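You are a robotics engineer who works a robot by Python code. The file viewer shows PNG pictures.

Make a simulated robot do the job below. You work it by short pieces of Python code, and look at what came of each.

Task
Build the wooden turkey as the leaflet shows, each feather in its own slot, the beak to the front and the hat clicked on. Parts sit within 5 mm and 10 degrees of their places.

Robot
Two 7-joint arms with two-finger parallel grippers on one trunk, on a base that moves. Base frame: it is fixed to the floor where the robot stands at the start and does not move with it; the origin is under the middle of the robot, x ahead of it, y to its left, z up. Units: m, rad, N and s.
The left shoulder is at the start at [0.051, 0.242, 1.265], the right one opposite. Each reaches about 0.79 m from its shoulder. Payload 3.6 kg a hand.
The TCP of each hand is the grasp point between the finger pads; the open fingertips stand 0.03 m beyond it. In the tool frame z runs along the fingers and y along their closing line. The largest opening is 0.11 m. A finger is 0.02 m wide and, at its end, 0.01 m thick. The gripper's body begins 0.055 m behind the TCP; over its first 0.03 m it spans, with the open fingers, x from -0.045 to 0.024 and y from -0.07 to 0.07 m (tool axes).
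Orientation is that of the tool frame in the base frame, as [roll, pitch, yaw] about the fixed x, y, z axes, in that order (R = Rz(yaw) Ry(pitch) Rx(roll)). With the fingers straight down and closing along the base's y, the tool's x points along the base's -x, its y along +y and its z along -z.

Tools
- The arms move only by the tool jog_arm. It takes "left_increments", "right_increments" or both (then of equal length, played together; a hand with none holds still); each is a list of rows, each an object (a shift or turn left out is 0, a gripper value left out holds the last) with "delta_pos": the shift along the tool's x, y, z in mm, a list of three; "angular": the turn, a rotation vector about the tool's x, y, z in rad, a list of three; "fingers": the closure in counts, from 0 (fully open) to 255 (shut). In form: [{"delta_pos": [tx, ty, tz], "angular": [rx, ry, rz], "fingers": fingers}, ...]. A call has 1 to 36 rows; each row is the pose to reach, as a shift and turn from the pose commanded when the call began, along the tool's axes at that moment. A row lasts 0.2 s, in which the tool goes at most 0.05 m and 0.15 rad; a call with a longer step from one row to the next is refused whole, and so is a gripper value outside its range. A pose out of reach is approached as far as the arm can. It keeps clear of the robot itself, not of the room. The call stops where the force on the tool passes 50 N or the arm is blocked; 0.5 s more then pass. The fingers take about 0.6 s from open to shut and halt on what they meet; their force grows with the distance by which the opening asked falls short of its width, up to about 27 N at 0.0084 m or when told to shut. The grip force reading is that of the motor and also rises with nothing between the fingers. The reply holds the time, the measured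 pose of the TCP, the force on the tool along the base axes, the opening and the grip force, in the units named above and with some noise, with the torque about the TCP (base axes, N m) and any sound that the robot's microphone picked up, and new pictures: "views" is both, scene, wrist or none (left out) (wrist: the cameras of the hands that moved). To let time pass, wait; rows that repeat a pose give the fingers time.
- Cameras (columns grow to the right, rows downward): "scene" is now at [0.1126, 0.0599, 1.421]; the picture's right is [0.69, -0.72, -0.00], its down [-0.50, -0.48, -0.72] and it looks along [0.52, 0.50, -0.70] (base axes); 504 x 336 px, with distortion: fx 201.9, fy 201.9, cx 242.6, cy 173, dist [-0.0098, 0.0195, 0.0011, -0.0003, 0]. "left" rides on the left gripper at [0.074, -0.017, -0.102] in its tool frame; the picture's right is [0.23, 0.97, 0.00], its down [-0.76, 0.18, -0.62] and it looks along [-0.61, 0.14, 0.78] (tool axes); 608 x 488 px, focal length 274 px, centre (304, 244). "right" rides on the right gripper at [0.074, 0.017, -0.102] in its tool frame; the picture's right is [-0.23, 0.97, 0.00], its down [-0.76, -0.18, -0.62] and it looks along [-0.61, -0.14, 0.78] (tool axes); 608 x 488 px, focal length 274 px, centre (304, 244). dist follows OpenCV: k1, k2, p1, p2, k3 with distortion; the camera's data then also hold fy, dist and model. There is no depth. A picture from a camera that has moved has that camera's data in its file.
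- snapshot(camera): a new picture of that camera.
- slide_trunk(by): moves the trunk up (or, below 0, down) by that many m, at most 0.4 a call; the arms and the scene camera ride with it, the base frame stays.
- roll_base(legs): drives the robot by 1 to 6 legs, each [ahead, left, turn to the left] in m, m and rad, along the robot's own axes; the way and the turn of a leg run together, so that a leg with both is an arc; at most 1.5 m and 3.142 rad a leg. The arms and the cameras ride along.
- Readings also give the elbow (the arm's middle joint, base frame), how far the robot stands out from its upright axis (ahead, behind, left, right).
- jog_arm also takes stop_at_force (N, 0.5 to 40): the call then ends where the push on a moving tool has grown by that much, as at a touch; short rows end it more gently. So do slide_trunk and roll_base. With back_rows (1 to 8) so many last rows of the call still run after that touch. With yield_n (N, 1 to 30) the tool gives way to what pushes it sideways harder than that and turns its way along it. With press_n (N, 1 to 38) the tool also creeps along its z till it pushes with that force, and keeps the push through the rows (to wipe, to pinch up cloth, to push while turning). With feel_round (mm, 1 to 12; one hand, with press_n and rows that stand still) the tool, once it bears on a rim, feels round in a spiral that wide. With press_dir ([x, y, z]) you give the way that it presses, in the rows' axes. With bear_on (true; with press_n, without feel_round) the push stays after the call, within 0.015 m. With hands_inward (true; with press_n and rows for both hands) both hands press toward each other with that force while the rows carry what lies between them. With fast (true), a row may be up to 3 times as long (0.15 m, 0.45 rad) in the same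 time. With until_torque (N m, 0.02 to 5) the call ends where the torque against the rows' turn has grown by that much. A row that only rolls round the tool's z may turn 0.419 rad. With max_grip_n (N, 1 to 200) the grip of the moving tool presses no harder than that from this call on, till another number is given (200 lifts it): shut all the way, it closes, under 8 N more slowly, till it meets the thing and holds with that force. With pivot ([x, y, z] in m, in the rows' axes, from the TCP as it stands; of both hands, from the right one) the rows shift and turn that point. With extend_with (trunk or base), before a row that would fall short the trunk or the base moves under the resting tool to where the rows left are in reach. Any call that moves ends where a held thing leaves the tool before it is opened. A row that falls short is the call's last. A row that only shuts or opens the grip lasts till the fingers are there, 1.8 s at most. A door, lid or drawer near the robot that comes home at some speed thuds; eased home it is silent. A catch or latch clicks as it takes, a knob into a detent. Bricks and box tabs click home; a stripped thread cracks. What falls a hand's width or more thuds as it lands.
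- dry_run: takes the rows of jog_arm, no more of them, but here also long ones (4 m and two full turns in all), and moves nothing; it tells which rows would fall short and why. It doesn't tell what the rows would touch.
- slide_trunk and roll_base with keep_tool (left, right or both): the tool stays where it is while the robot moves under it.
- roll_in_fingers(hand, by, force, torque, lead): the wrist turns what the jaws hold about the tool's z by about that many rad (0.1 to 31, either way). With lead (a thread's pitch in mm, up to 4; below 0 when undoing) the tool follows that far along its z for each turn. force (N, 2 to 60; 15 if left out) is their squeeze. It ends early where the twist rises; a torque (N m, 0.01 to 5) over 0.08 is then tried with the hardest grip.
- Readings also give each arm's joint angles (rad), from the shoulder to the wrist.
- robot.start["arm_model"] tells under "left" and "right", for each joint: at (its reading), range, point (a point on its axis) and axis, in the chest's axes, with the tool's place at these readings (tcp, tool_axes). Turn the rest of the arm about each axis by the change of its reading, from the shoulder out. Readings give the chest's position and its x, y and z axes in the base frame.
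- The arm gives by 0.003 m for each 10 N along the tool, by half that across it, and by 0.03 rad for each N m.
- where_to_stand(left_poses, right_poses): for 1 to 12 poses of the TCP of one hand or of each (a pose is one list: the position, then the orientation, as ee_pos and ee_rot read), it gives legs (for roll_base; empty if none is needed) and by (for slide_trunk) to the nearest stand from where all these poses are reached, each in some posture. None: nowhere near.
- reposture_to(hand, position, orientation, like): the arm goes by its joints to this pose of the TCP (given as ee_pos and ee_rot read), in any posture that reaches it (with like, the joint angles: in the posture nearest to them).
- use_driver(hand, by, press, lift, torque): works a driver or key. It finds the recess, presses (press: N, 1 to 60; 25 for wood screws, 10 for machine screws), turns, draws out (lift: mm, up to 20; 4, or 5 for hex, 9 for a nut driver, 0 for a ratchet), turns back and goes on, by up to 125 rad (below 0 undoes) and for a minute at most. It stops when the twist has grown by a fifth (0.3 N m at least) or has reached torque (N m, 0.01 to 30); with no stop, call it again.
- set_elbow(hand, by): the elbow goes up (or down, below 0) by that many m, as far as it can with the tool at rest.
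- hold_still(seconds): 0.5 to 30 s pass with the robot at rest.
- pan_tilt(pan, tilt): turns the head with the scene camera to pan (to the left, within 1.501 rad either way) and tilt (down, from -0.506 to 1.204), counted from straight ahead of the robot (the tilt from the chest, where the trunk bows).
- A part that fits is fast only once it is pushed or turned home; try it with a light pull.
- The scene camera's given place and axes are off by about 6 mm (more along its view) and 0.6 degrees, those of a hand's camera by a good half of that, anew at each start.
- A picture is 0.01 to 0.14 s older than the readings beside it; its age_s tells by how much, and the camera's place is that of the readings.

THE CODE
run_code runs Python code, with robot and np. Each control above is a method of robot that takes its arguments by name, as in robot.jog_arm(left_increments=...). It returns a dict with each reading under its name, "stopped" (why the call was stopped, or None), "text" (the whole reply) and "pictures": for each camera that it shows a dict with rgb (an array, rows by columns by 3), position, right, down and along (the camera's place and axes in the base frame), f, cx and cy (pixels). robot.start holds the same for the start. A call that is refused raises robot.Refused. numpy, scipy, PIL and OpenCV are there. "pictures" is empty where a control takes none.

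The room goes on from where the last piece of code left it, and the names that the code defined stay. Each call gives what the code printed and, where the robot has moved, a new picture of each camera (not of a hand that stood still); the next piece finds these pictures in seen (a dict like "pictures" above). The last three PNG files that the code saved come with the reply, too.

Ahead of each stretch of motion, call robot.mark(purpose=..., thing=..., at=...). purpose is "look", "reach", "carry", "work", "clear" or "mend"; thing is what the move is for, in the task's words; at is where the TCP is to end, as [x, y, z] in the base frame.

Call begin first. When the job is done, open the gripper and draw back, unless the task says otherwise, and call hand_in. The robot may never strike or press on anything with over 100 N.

Request:
begin()

```text
The code runs in /workdir/runs/start0.
time: 0.0
left_ee_pos: [0.2957, 0.3414, 1.1874]
left_ee_rot: [-3.141, 0.001, -3.139]
left_contact_force: [-0.8, 0.4, -0.2]
left_torque: [-0.02, -0.03, 0.03]
left_opening: 0.11
left_grip_force: 0.0
left_joint angles: [1.552, 1.429, -0.995, 2.346, 2.861, -2.464, 1.929]
left_elbow: [0.119, 0.5483, 1.2726]
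right_ee_pos: [0.4077, 0.0573, 1.2375]
right_ee_rot: [3.141, -0.001, 3.141]
right_contact_force: [-0.9, 0.0, 0.9]
right_torque: [0.01, 0.02, 0.0]
right_opening: 0.1102
right_grip_force: 0.1
right_joint angles: [2.199, 0.019, -1.714, 1.421, -1.607, 1.862, -2.381]
right_elbow: [0.3213, -0.2199, 1.4235]
trunk travel left (down, up): [-0.38, 0.383]
robot x, y, heading: [-0.0021, -0.0023, 0.003]
stands out: [0.467, 0.27, 0.616, 0.297]
chest position: [0.0304, -0.0007, 1.2666]
chest axes: [[0.9963, 0.0, -0.086], [0.0, 1.0, -0.0002], [0.086, 0.0002, 0.9963]]
head pan, tilt: [0.764, 0.771]
at 0 s; pictures: scene, right, left
```

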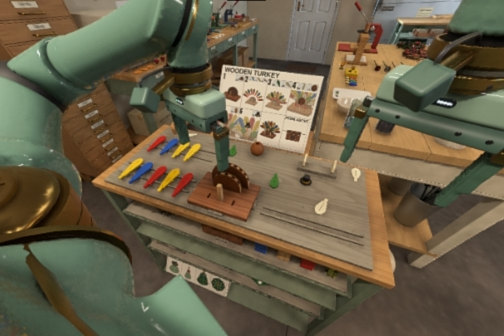

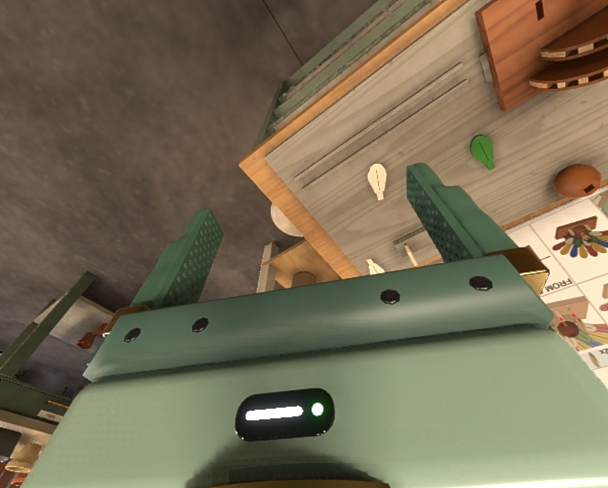

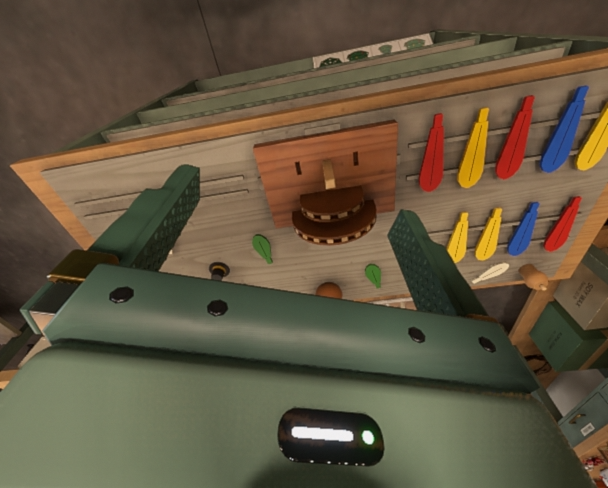

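```python
import numpy as np, cv2
from PIL import Image
print(robot.start.keys())
for k,v in robot.start['pictures'].items():
    print(k,{a:b for a,b in v.items() if a!='rgb'})
print(robot.start['arm_model'])
def up(p,name,box=None,s=3):
    im=Image.fromarray(p['rgb'] if isinstance(p,dict) else p)
    if box: im=im.crop(box)
    im=im.resize((int(im.width*s),int(im.height*s)),Image.LANCZOS); im.save(name)
P=robot.start['pictures']
up(P['scene'],'a.png',(80,40,420,300),4)
up(P['scene'],'b.png',(205,55,335,165),9)
up(P['left'],'c.png',(200,60,608,330),3.5)
```

```text
dict_keys(['stopped', 'text', 'time', 'left_ee_pos', 'left_ee_rot', 'left_contact_force', 'left_torque', 'left_opening', 'left_grip_force', 'left_joint angles', 'left_elbow', 'right_ee_pos', 'right_ee_rot', 'right_contact_force', 'right_torque', 'right_opening', 'right_grip_force', 'right_joint angles', 'right_elbow', 'trunk travel left (down, up)', 'robot x, y, heading', 'stands out', 'chest position', 'chest axes', 'head pan, tilt', 'pictures', 'arm_model'])
scene {'position': array([0.1126, 0.0599, 1.421 ]), 'right': array([ 6.917e-01, -7.222e-01, -1.000e-04]), 'down': array([-0.5036, -0.4822, -0.7168]), 'along': array([ 0.5176,  0.4959, -0.6972]), 'f': 201.9, 'cx': 242.6, 'cy': 173.0, 'fy': 201.9, 'dist': array([-0.0098,  0.0195,  0.0011, -0.0003,  0.    ]), 'model': 'radial', 'age_s': 0.024}
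right {'position': array([0.3332, 0.0762, 1.3393]), 'right': array([ 2.279e-01,  9.737e-01, -6.000e-04]), 'down': array([ 0.7621, -0.178 ,  0.6225]), 'along': array([ 0.606 , -0.1424, -0.7826]), 'f': 274.0, 'cx': 304.0, 'cy': 244.0, 'age_s': 0.032}
left {'position': array([0.2223, 0.3252, 1.2903]), 'right': array([-0.2298,  0.9732, -0.0017]), 'down': array([0.7605, 0.1808, 0.6237]), 'along': array([ 0.6073,  0.1421, -0.7817]), 'f': 274.0, 'cx': 304.0, 'cy': 244.0, 'age_s': 0.041}
{'left': {'at': [1.5516, 1.4296, -0.99571, 2.34555, 2.8599, -2.46458, 1.92789], 'range': [[-1.15192, 2.96706], [-0.40143, 2.56563], [-2.56563, 2.56563], [0.03491, 2.51327], [-2.86234, 2.86234], [-2.86234, 2.86234], [-3.00197, 3.00197]], 'point': [[0.0195, 0.1734, 0.0003], [0.0195, 0.2414, 0.0003], [0.0326, 0.3341, 0.0], [0.0879, 0.5469, 0.0149], [0.1543, 0.4935, 0.0606], [0.2527, 0.3413, 0.1348], [0.2574, 0.3413, 0.08]], 'axis': [[0.0, -1.0, -0.0002], [0.0189, -0.0002, 0.9998], [-0.1407, -0.9901, 0.0024], [0.5226, -0.0763, -0.8492], [-0.5025, 0.777, -0.3791], [-0.8518, 0.3018, 0.4282], [-0.0863, 0.0, 0.9963]], 'slides': [False, False, False, False, False, False, False], 'tcp': [0.2691, 0.3413, -0.0545], 'tool_axes': [[-0.9963, -0.0012, -0.0863], [-0.0012, 1.0, -0.0001], [0.0863, 0.0, -0.9963]]}, 'right': {'at': [2.19877, 0.0192, -1.71391, 1.42122, -1.60675, 1.86262, -2.38098], 'range': [[-1.15192, 2.96706], [-0.40143, 2.56563], [-2.56563, 2.56563], [0.03491, 2.51327], [-2.86234, 2.86234], [-2.86234, 2.86234], [-3.00197, 3.00197]], 'point': [[0.0195, -0.174, 0.0002], [0.0195, -0.242, 0.0002], [0.0952, -0.2438, 0.0552], [0.2747, -0.2191, 0.1805], [0.3178, -0.1341, 0.1965], [0.3606, 0.057, 0.1935], [0.3653, 0.057, 0.1387]], 'axis': [[0.0, -1.0, -0.0002], [0.5878, 0.0002, -0.809], [0.8088, -0.0193,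 0.5877], [-0.5796, 0.1424, 0.8024], [0.2186, 0.9757, -0.0152], [-0.552, 0.6277, -0.5489], [0.0853, 0.0006, -0.9964]], 'slides': [False, False, False, False, False, False, False], 'tcp': [0.3768, 0.0571, 0.0042], 'tool_axes': [[-0.9964, 0.0003, -0.0853], [0.0003, 1.0, 0.0006], [0.0853, 0.0006, -0.9964]]}}
at 0 s; pictures: a.png, b.png, c.png
```

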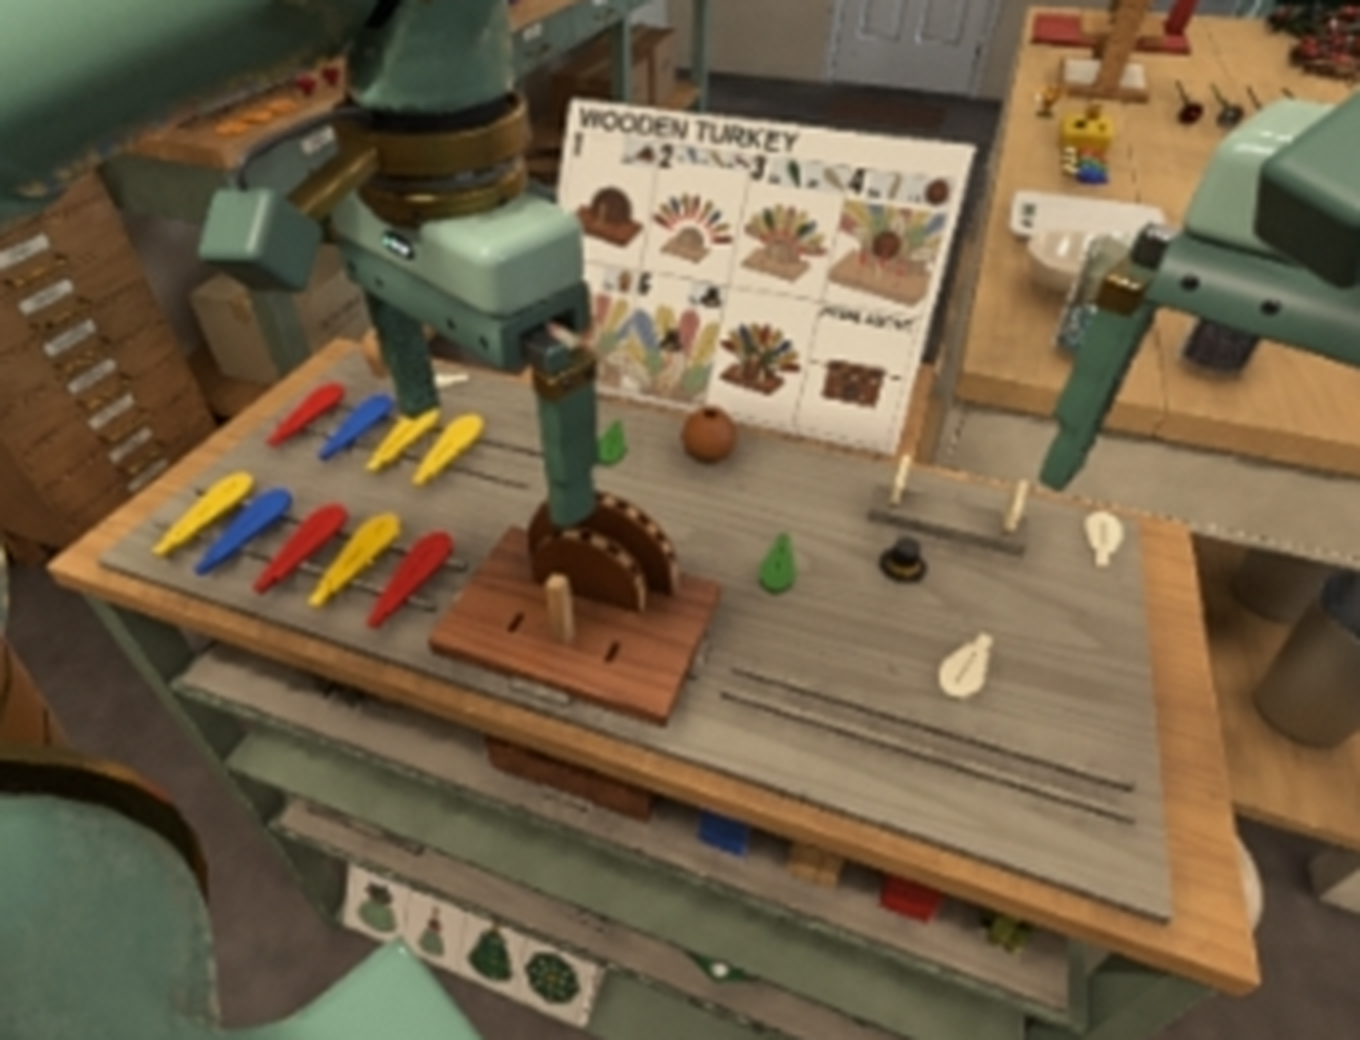

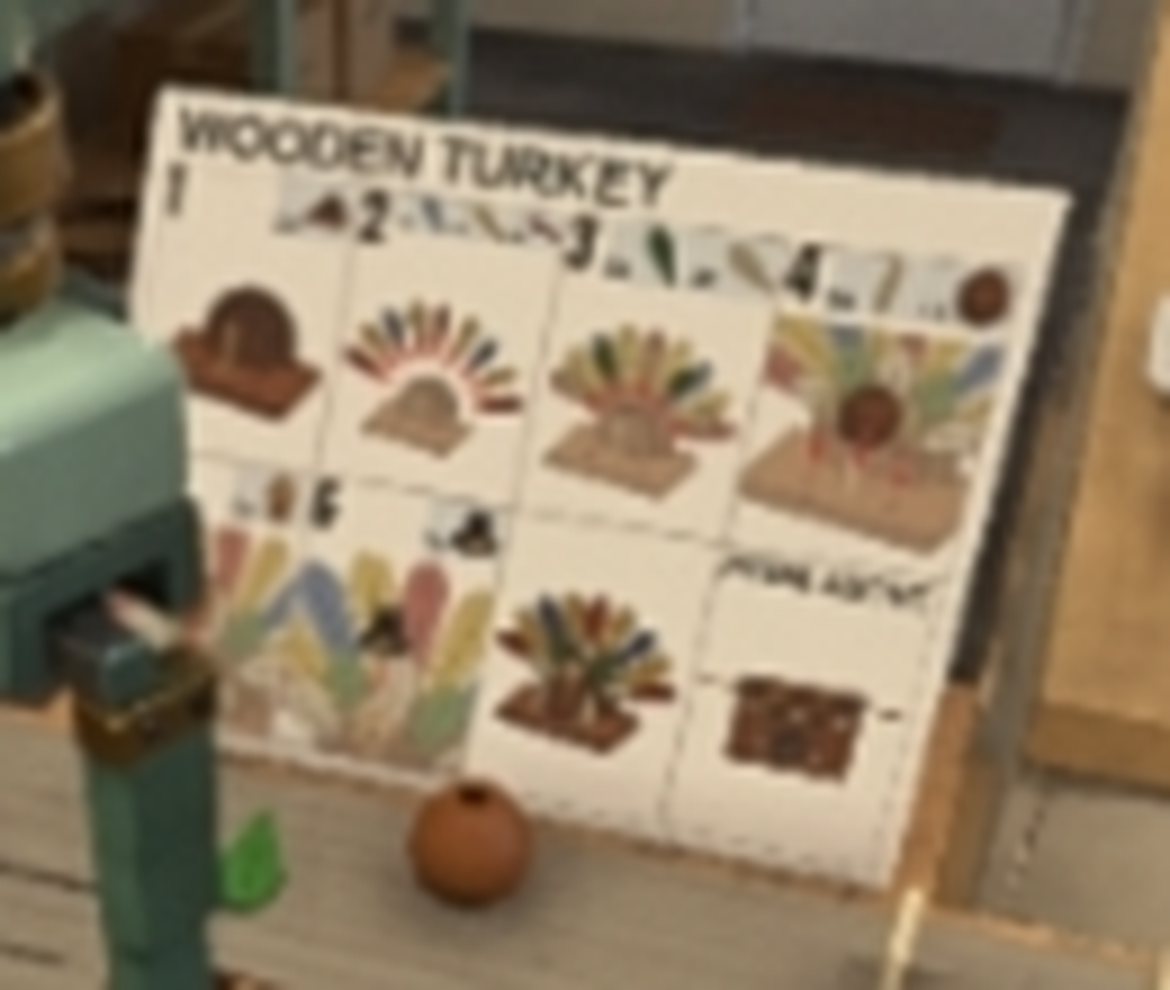

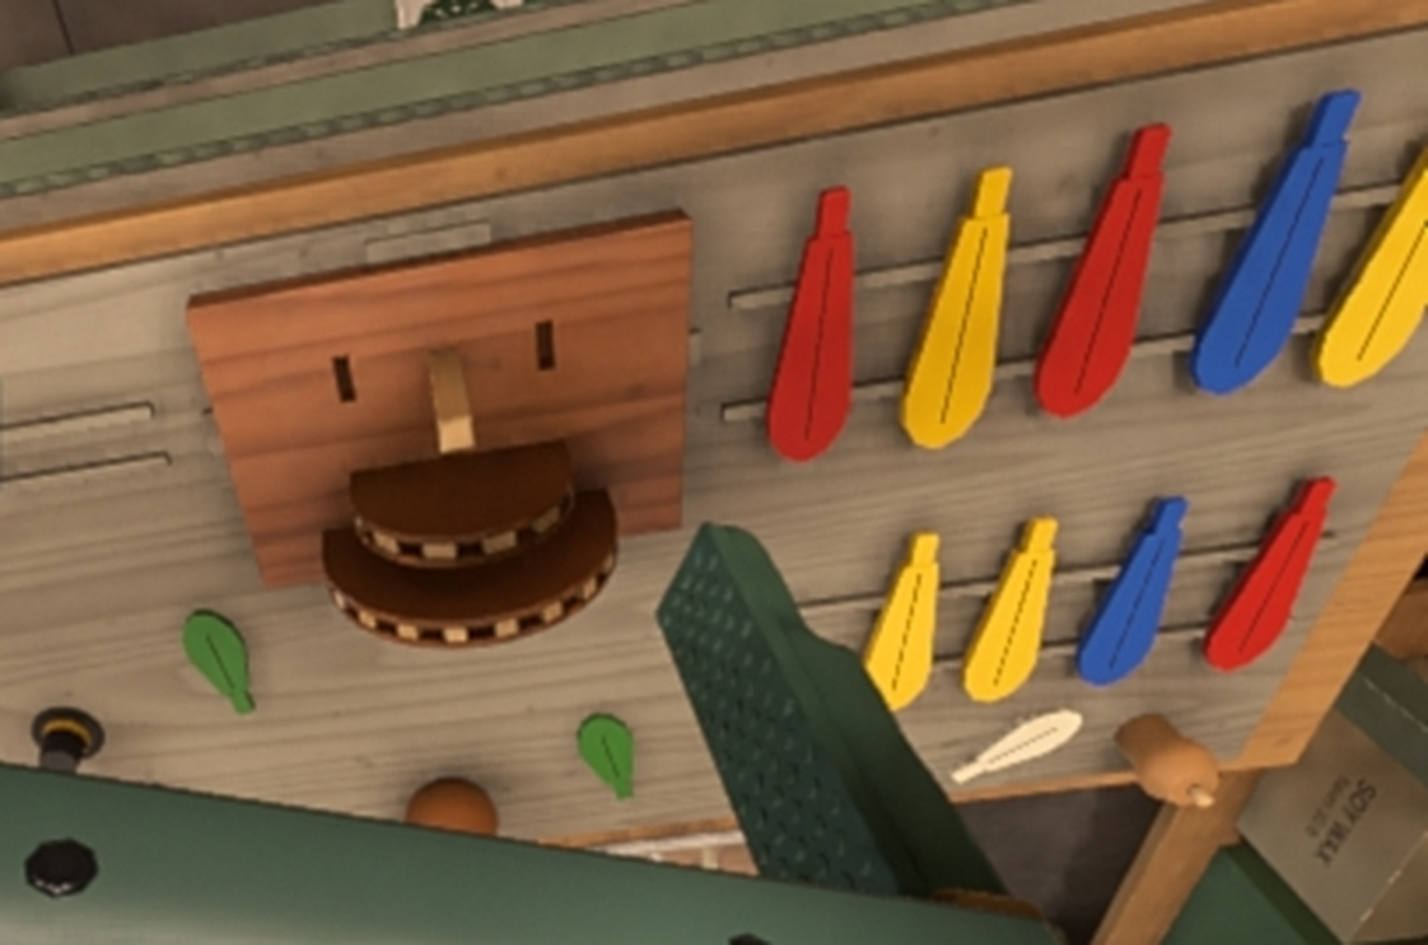

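```python
from scipy.spatial.transform import Rotation as Rot
def avg(cam,n=6):
    ps=[robot.snapshot(camera=cam)['pictures'][cam] for i in range(n)]
    p=dict(ps[-1]); p['rgb']=np.mean([q['rgb'].astype(float) for q in ps],0).round().astype(np.uint8)
    for k in ['position','right','down','along']: p[k]=np.mean([q[k] for q in ps],0)
    return p
def ray(p,uv):
    u,v=uv
    if 'dist' in p and p.get('dist') is not None:
        K=np.array([[p['f'],0,p['cx']],[0,p.get('fy',p['f']),p['cy']],[0,0,1]])
        x,y=cv2.undistortPoints(np.array([[[u,v]]],float),K,np.array(p['dist'])).ravel()
    else: x,y=(u-p['cx'])/p['f'],(v-p['cy'])/p['f']
    d=x*np.array(p['right'])+y*np.array(p['down'])+np.array(p['along'])
    return np.array(p['position']),d/np.linalg.norm(d)
def proj(p,X):
    X=np.atleast_2d(X)-p['position']
    c=np.stack([X@p['right'],X@p['down'],X@p['along']],1)
    if 'dist' in p and p.get('dist') is not None:
        K=np.array([[p['f'],0,p['cx']],[0,p.get('fy',p['f']),p['cy']],[0,0,1]])
        return cv2.projectPoints(c,np.zeros(3),np.zeros(3),K,np.array(p['dist']))[0].reshape(-1,2)
    return np.stack([p['cx']+p['f']*c[:,0]/c[:,2],p['cy']+p['f']*c[:,1]/c[:,2]],1)
def tri(*obs):
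    A=np.zeros((3,3));b=np.zeros(3)
    for p,uv in obs:
        o,d=ray(p,uv);M=np.eye(3)-np.outer(d,d);A+=M;b+=M@o
    X=np.linalg.solve(A,b)
    return X,[np.round(proj(p,X)[0]-uv,1) for p,uv in obs]
def onz(p,uv,z):
    o,d=ray(p,uv);return o+d*(z-o[2])/d[2]
np.set_printoptions(precision=4,suppress=True,linewidth=150)
S0=avg('scene',8);L0=avg('left',6);R0=avg('right',6)
def grid(p,name,box,s,step=10):
    im=np.array(Image.fromarray(p['rgb']).crop(box).resize((int((box[2]-box[0])*s),int((box[3]-box[1])*s)),Image.BICUBIC))
    im=np.ascontiguousarray(im)
    for u in range((box[0]//step+1)*step,box[2],step):
        x=int((u-box[0]+.5)*s); cv2.line(im,(x,0),(x,8),(0,255,255),1); cv2.putText(im,str(u),(x-14,20),0,.4,(0,255,255),1)
    for v in range((box[1]//step+1)*step,box[3],step):
        y=int((v-box[1]+.5)*s); cv2.line(im,(0,y),(8,y),(0,255,255),1); cv2.putText(im,str(v),(10,y+4),0,.4,(0,255,255),1)
    Image.fromarray(im).save(name)
grid(S0,'a.png',(80,110,410,300),4.5)
grid(R0,'b.png',(340,0,608,360),3.5,20)
grid(L0,'c.png',(0,60,608,330),2.6,20)
print(robot.snapshot(camera='scene')['time'])
```

```text
Traceback (most recent call last):
  File "code2", line 44, in <module>
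    print(robot.snapshot(camera='scene')['time'])
          ~~~~~~~~~~~~~~~~~~~~~~~~~~~~~~^^^^^^^^
KeyError: 'time'
at 0 s; pictures: a.png, b.png, c.png
```

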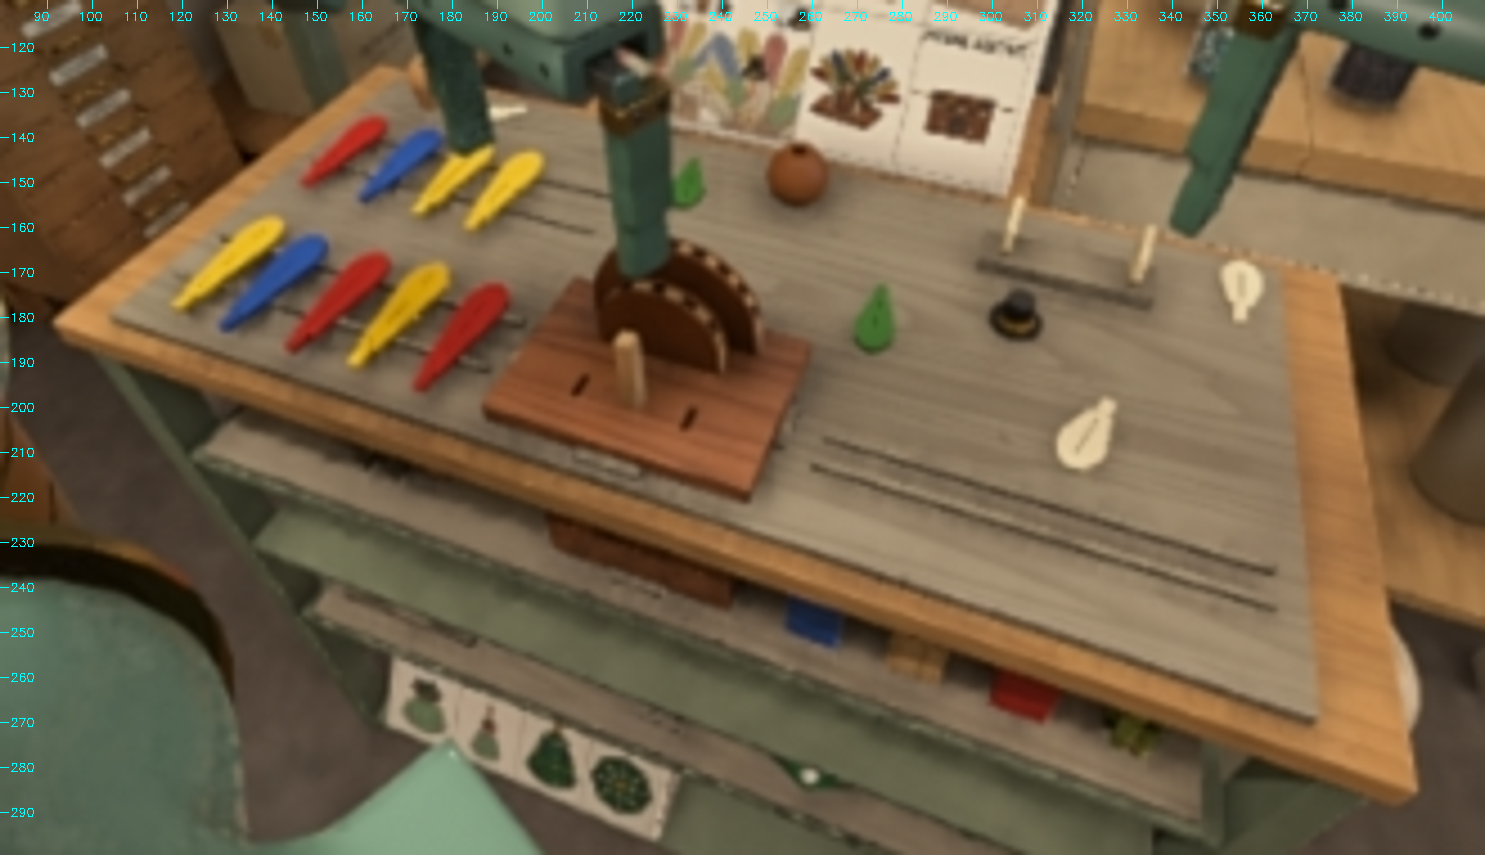

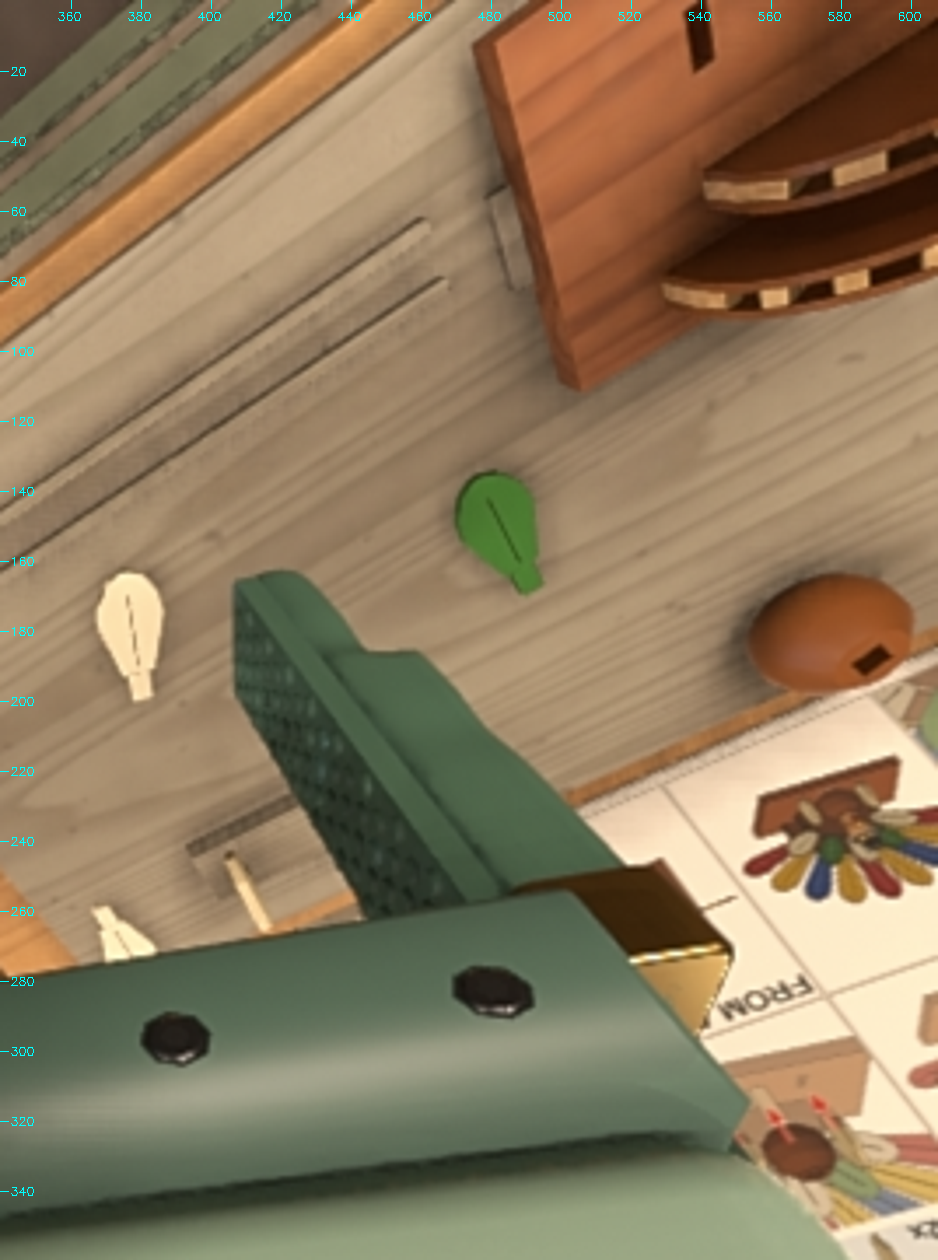

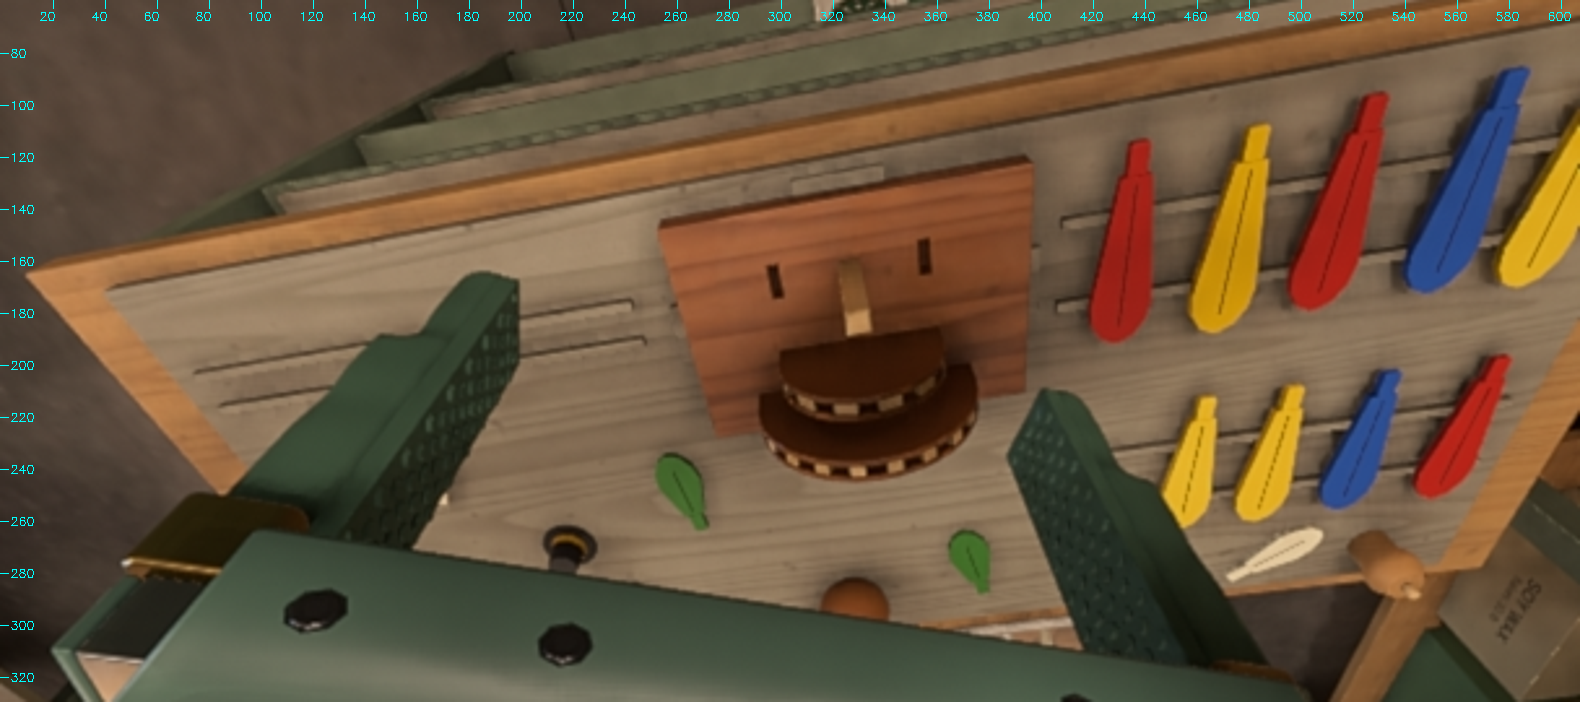

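```python
def g(box,s,x,y): return (box[0]+x/s-.5, box[1]+y/s-.5)
gs=lambda x,y:g((80,110),4.5,x,y); gr=lambda x,y:g((340,0),3.5,x,y); gl=lambda x,y:g((0,60),2.6,x,y)
pts={
'slotL':[(S0,gs(580,385)),(L0,gl(924,256))],
'slotR':[(S0,gs(689,418)),(L0,gl(774,281)),(R0,gr(699,40))],
'baseFR':[(S0,gs(749,490)),(L0,gl(659,229)),(R0,gr(492,48))],
'baseFL':[(S0,gs(484,402)),(L0,gl(1032,164))],
'baseBR':[(S0,gs(810,345)),(L0,gl(716,437)),(R0,gr(581,391))],
'matFR':[(S0,gs(1316,717)),(L0,gl(103,290))],
'tabFR':[(S0,gs(1417,790)),(L0,gl(26,275))],
'green1':[(S0,gs(875,322)),(L0,gl(682,487)),(R0,gr(503,527))],
'green2':[(S0,gs(689,188)),(L0,gl(972,559))],
'red1tip':[(S0,gs(419,386)),(L0,gl(1140,142))],
'blue1tip':[(S0,gs(224,327)),(L0,gl(1517,70))],
'red3tip':[(S0,gs(305,183)),(L0,gl(1500,356))],
'cream':[(S0,gs(1088,438)),(R0,gr(133,630))],
'ball':[(S0,gs(797,175)),(R0,gr(832,632))],
'ballhole':[(S0,gs(799,150)),(R0,gr(871,660))],
'post':[(S0,gs(626,340)),(L0,gl(858,323))],
}
for k,v in pts.items():
    print(k,*tri(*v))
```

```text
slotL [0.3421 0.4276 0.9165] [array([ 1.2, -0.8]), array([ 1.7, -3.1])]
slotR [0.3812 0.3547 0.9061] [array([ 1.5, -0.6]), array([ 1.9, -1.1]), array([ 0.3, -2.7])]
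baseFR [0.3684 0.2869 0.9019] [array([ 1. , -0.9]), array([ 1.4, -1.3]), array([-0.7, -1.6])]
baseFL [0.2863 0.4655 0.9138] [array([ 1.5, -0.6]), array([ 2.6, -3.4])]
baseBR [0.4929 0.3391 0.9069] [array([ 1. , -0.9]), array([ 0.9, -1.7]), array([ 0.1, -1. ])]
matFR [ 0.4924 -0.0418  0.8791] [array([ 0.5, -0.6]), array([ 0.3, -1.3])]
tabFR [ 0.502  -0.0982  0.8639] [array([ 0.6, -0.8]), array([ 0.3, -1.6])]
green1 [0.5514 0.3228 0.897 ] [array([ 0.4, -0.3]), array([ 0.4, -0.4]), array([ 0.1, -0.6])]
green2 [0.5588 0.5429 0.9091] [array([ 0.2, -0.4]), array([ 0.1, -0.9])]
red1tip [0.265  0.517  0.9064] [array([ 1.7, -0.5]), array([ 3.7, -3.7])]
blue1tip [0.1946 0.691  0.8915] [array([2.2, 0.4]), array([ 7.8, -3.3])]
red3tip [0.3189 0.7772 0.9214] [array([2. , 0.1]), array([ 6.3, -2.3])]
cream [0.5662 0.1495 0.8944] [array([-0.9, -0.8]), array([-2.1,  0.2])]
ball [0.6392 0.4829 0.9074] [array([0.1, 0.3]), array([1.1, 0.3])]
ballhole [0.6432 0.4851 0.9313] [array([0.2, 0.6]), array([1.9, 0.7])]
post [0.3596 0.3909 0.9787] [array([ 1.1, -1. ]), array([ 1.3, -3.3])]
at 0 s; pictures: none, as the robot has not moved
```

```python
grid(L0,'a.png',(280,140,390,255),10,10)
im=Image.fromarray(R0['rgb']).crop((500,180,608,360)).rotate(160,expand=True,resample=Image.BICUBIC); im=im.resize((im.width*6,im.height*6),Image.BICUBIC); im.save('b.png')
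grid(S0,'c.png',(215,60,330,160),10,10)
```

```text
at 0 s; pictures: a.png, b.png, c.png
```

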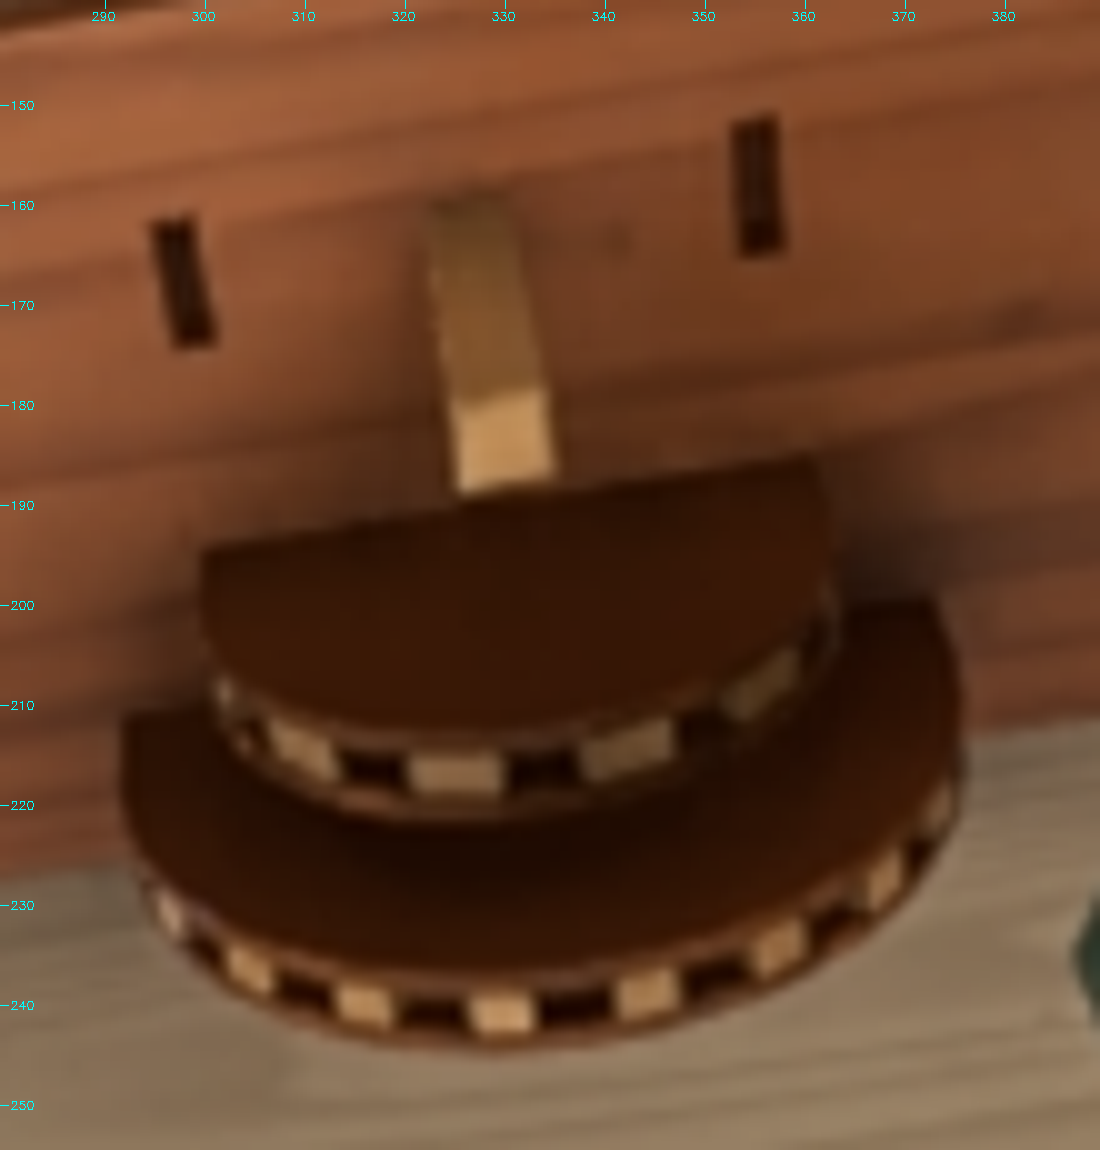

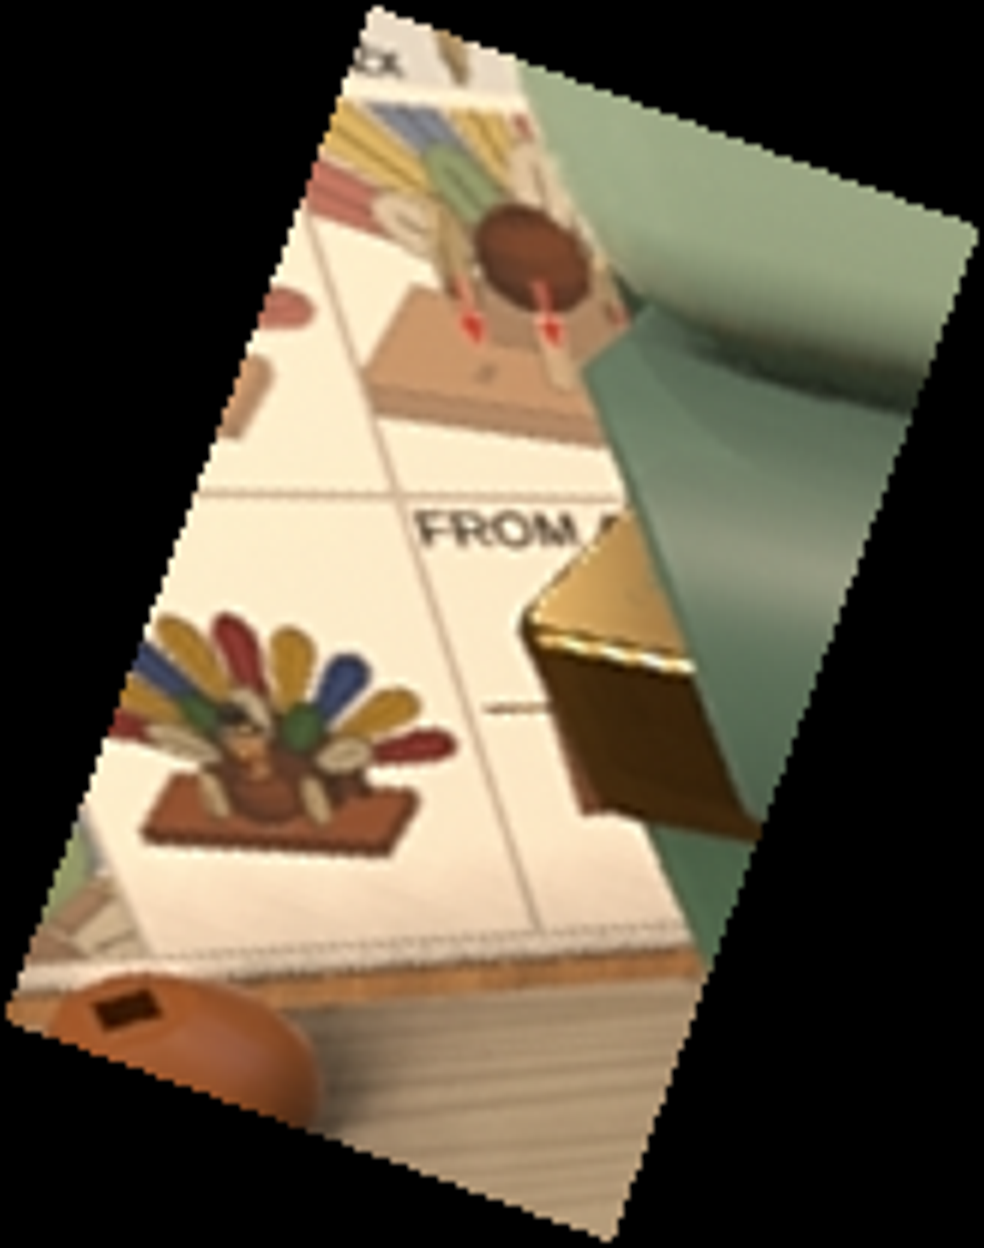

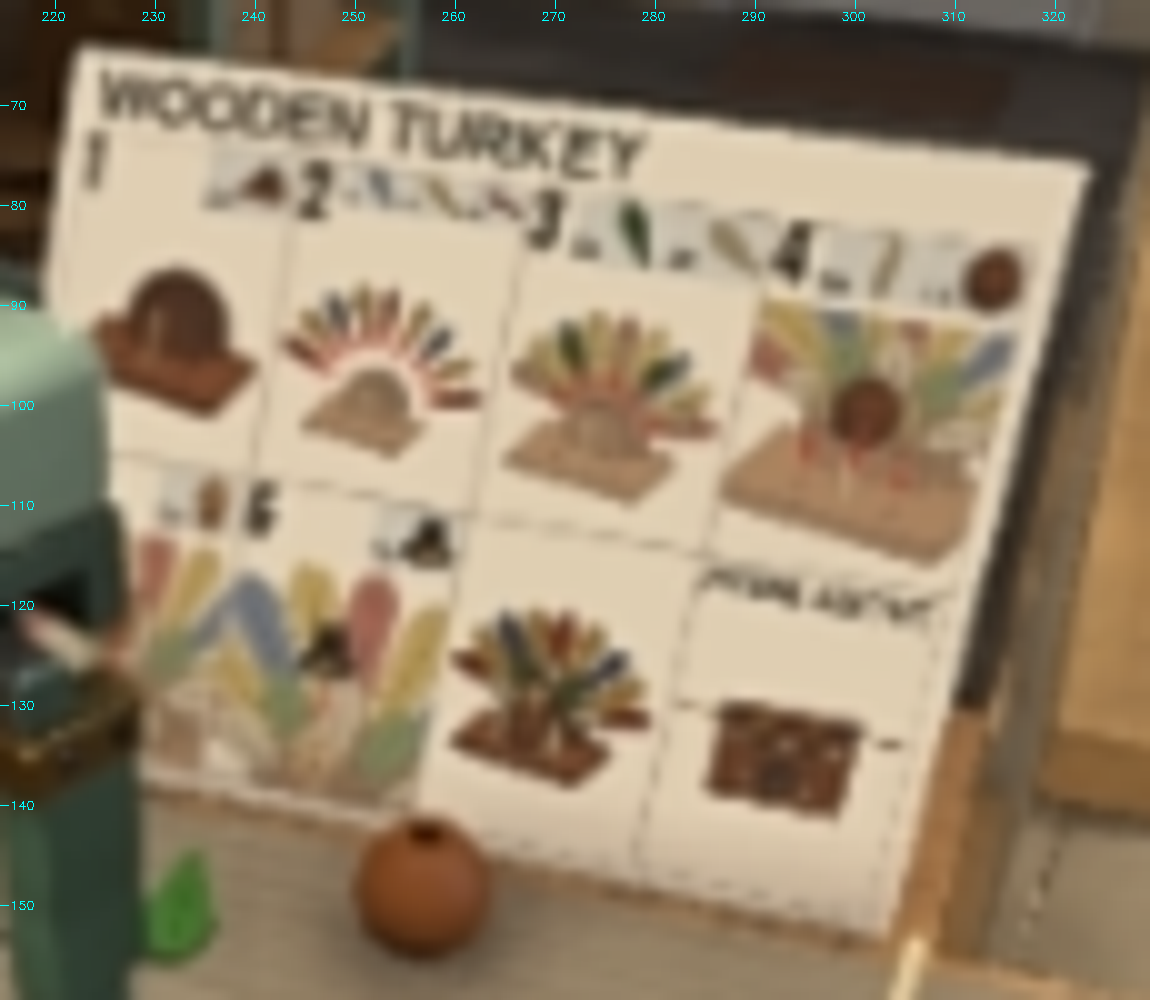

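```python
from scipy.optimize import least_squares
def pert(p,d):
    q=dict(p);Rm=Rot.from_rotvec(d[3:6]).as_matrix()
    q['position']=p['position']+d[:3]
    for k in['right','down','along']: q[k]=Rm@p[k]
    return q
ga=lambda x,y:g((280,140),10,x,y)
pts['slotL'][1]=(L0,ga(758,186)); pts['slotR'][1]=(L0,ga(183,283)); pts['post'][1]=(L0,ga(502,440))
names=list(pts); cams=[S0,L0,R0]; ci=lambda p:[i for i,c in enumerate(cams) if c is p][0]
def res(x):
    cs=[pert(c,x[6*i:6*i+6]) for i,c in enumerate(cams)];X=x[18:].reshape(-1,3);r=[]
    for j,n in enumerate(names):
        for p,uv in pts[n]: r+=list((proj(cs[ci(p)],X[j])[0]-uv)/0.6)
    r+=list(x[0:3]/.005)+list(x[3:6]/.008)+list(x[6:9]/.003)+list(x[9:12]/.004)+list(x[12:15]/.003)+list(x[15:18]/.004)
    zs=[X[names.index(n),2] for n in['slotL','slotR','baseFR','baseFL','baseBR']]; r+=list((zs-np.mean(zs))/.0005)
    zs=[X[names.index(n),2] for n in['red1tip','blue1tip','red3tip']]; r+=list((zs-np.mean(zs))/.001)
    zs=[X[names.index(n),2] for n in['green1','green2','cream']]; r+=list((zs-np.mean(zs))/.001)
    return np.array(r)
x0=np.r_[np.zeros(18),np.concatenate([tri(*pts[n])[0] for n in names])]
s=least_squares(res,x0,loss='soft_l1');print(s.cost,s.x[:18].reshape(3,6))
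X=dict(zip(names,s.x[18:].reshape(-1,3)))
for n in names: print(n,X[n])
S0c,L0c,R0c=[pert(c,s.x[6*i:6*i+6]) for i,c in enumerate(cams)]
zb=X['slotL'][2]
d=X['baseFL']-X['baseFR'];yaw=np.arctan2(-d[0],d[1]);print('yaw',np.degrees(yaw),np.linalg.norm(d))
U=np.array([np.cos(yaw),np.sin(yaw),0]);V=np.array([-np.sin(yaw),np.cos(yaw),0]);Z=np.array([0,0,1.])
O=(X['baseFL']+X['baseFR'])/2
def T(Xw): d=np.array(Xw)-O;return np.round(np.array([d@U,d@V,d@Z])*1000,1)
for n in names: print(n,T(X[n]))
def onplane(p,uv,P0,n):
    o,d=ray(p,uv);return o+d*((P0-o)@n)/(d@n)
for nm,a,b,sl in [('front',(201,551),(815,456),[(255,735),(372,770),(542,767),(702,728),(812,645)]),('back',(122,716),(933,598),[(150,890),(207,950),(303,992),(430,1013),(575,1007),(715,975),(832,922),(917,850)])]:
    A=onz(L0c,ga(*a),zb);B=onz(L0c,ga(*b),zb);print(nm,T(A),T(B))
    C=(A+B)/2+U*.007
    for q in sl:
        t=T(onplane(L0c,ga(*q),C,U));dv=t[1]-T(C)[1];print('  ',t,np.hypot(dv,t[2]),np.degrees(np.arctan2(dv,t[2])))
print('robot in table frame',T([0,0,0]))
```

```text
8.378571754210906 [[ 0.0095  0.0034 -0.0099 -0.0019 -0.001   0.0001]
 [-0.001   0.0015 -0.0003  0.0012  0.0017  0.0012]
 [-0.0007 -0.0037  0.0025 -0.0009 -0.0005 -0.001 ]]
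slotL [0.3506 0.4343 0.8996]
slotR [0.3845 0.3562 0.8997]
baseFR [0.3703 0.2865 0.8995]
baseFL [0.2917 0.4712 0.8996]
baseBR [0.498  0.3408 0.8997]
matFR [ 0.4908 -0.0366  0.8825]
tabFR [ 0.4997 -0.0915  0.8686]
green1 [0.5576 0.3246 0.8883]
green2 [0.5772 0.5573 0.8882]
red1tip [0.2696 0.5217 0.8961]
blue1tip [0.198  0.6824 0.8961]
red3tip [0.3291 0.8043 0.8961]
cream [0.571  0.1498 0.8883]
ball [0.639  0.4777 0.9084]
ballhole [0.6434 0.4802 0.9307]
post [0.3681 0.3956 0.965 ]
yaw 23.053803556002602 0.2007784667079012
slotL [39.7 43.3  0.1]
slotR [ 40.4 -41.8   0.1]
baseFR [  -0.  -100.4   -0.1]
baseFL [ -0.  100.4   0.1]
baseBR [ 138.8 -100.4    0.1]
matFR [ -15.7 -444.9  -17.1]
tabFR [ -28.9 -498.8  -30.9]
green1 [ 187.3 -138.7  -11.3]
green2 [296.4  67.7 -11.4]
red1tip [ -0.6 155.5  -3.5]
blue1tip [ -3.5 331.4  -3.5]
red3tip [164.9 392.2  -3.4]
cream [ 131.2 -304.7  -11.2]
ball [322.1 -29.6   8.9]
ballhole [327.2 -29.1  31.1]
post [40.6  0.9 65.5]
front [ 84.5 -47.4   0.1] [84.4 49.6  0.1]
   [ 91.4 -40.   46. ] 61.68638423509681 -41.78009526502361
   [ 91.4 -23.1  59.9] 64.60379245833792 -21.999037145875633
   [91.4  0.8 65.4] 65.40068806977493 -0.2628228332365215
   [91.4 23.7 61.3] 65.33337585032629 20.23785265330072
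   [91.4 41.9 43.6] 59.71264522695339 43.09988903442314
back [112.5 -65.8   0.1] [112.7  67.4   0.1]
   [119.6 -61.3  41.2] 74.52415715726009 -56.43787222307384
   [119.6 -52.1  59. ] 79.24272837301855 -41.879725933020794
   [119.6 -37.7  72.6] 82.17669986072694 -27.937142826538604
   [119.6 -19.5  81.5] 83.99011846640056 -13.986608095261134
   [119.6   1.   84.6] 84.60023640628907 0.1354507630615873
   [119.6  21.   81.6] 84.06307155939521 13.903997241115647
   [119.6  38.9  73. ] 82.34445943717161 27.560857983300014
   [119.6  53.6  58.4] 78.72991807438898 42.117036547460465
robot in table frame [-452.9 -219.  -899.6]
at 0 s; pictures: none, as the robot has not moved
```

```python
def W(u,v,z): return O+U*u/1000+V*v/1000+Z*z/1000
def ortho(p,z,u0,u1,v0,v1,s,name=None):
    # top view on plane z(mm, table frame); up=+u, left=+v
    us=u1-np.arange(int((u1-u0)*s))/s; vs=v1-np.arange(int((v1-v0)*s))/s
    uu,vv=np.meshgrid(us,vs,indexing='ij')
    Xw=O+uu[...,None]*U/1000+vv[...,None]*V/1000+Z*z/1000
    q=proj(p,Xw.reshape(-1,3)).reshape(*uu.shape,2).astype(np.float32)
    im=cv2.remap(p['rgb'],q[...,0],q[...,1],cv2.INTER_CUBIC)
    if name:
        im2=im.copy();st=10 if s>=4 else 20 if s>=2 else 50
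        for u in range(int(np.ceil(u0/st))*st,int(u1),st):
            y=int(round((u1-u)*s));cv2.line(im2,(0,y),(8,y),(0,255,255),1);cv2.putText(im2,str(u),(10,y+4),0,.4,(0,255,255),1)
        for v in range(int(np.ceil(v0/st))*st,int(v1),st):
            x=int(round((v1-v)*s));cv2.line(im2,(x,0),(x,8),(0,255,255),1);cv2.putText(im2,str(v),(x-12,20),0,.4,(0,255,255),1)
        Image.fromarray(im2).save(name)
    return im
ortho(L0c,-3.5,-40,400,90,480,2.8,'a.png')
ortho(S0c,-13,-60,480,-520,520,1.4,'b.png')
def rpy(Rm): return Rot.from_matrix(Rm).as_euler('xyz')
def toolR(a,n,phi):
    # a: quill->tip, n: face toward the hand ; camera (tool x) on the quill side
    z=-n*np.cos(phi)-a*np.sin(phi); x=-a*np.cos(phi)+n*np.sin(phi); return np.stack([x,np.cross(z,x),z],1)
def pose(p,Rm): return [float(t) for t in list(p)+list(rpy(Rm))]
def pickpose(u,v,phi):
    Rm=toolR(U,Z,np.radians(phi));return pose(W(u,v,-6)-Rm[:,2]*.024,Rm)
def inspose(th,phi,r=141,u=120):
    a=Z*np.cos(np.radians(th))+V*np.sin(np.radians(th));Rm=toolR(a,-U,np.radians(phi));return pose(W(u,0,18)+a*r/1000-Rm[:,2]*.024,Rm)
for phi in (0,15,30):
  for ps in ([pickpose(90,160,phi),pickpose(90,380,phi),pickpose(255,390,phi),pickpose(255,250,phi),inspose(0,phi),inspose(70,phi),inspose(-70,phi)],[pickpose(255,390,phi),pickpose(255,250,phi),inspose(0,phi),inspose(52,phi),inspose(-17,phi)]):
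    r=robot.where_to_stand(left_poses=ps);print(phi,r['text'])
```

```text
code6:28: UserWarning: Gimbal lock detected. Setting third angle to zero since it is not possible to uniquely determine all angles.
  a=Z*np.cos(np.radians(th))+V*np.sin(np.radians(th));Rm=toolR(a,-U,np.radians(phi));return pose(W(u,0,18)+a*r/1000-Rm[:,2]*.024,Rm)
0 legs: [[0.0, 0.3, 0.0], [0.0, 0.0, -0.262]]
by: 0.0
0 legs: [[0.0, 0.3, 0.0]]
by: 0.0
15 legs: [[0.0, 0.3, 0.0], [0.0, 0.0, -0.262]]
by: 0.0
15 legs: [[0.0, 0.375, 0.0], [0.0, 0.0, -0.262]]
by: 0.0
30 legs: [[0.0, 0.3, 0.0], [0.0, 0.0, -0.262]]
by: 0.0
30 legs: [[-0.075, 0.525, 0.0], [0.0, 0.0, -0.524]]
by: 0.0
at 0 s; pictures: scene, a.png, b.png
```

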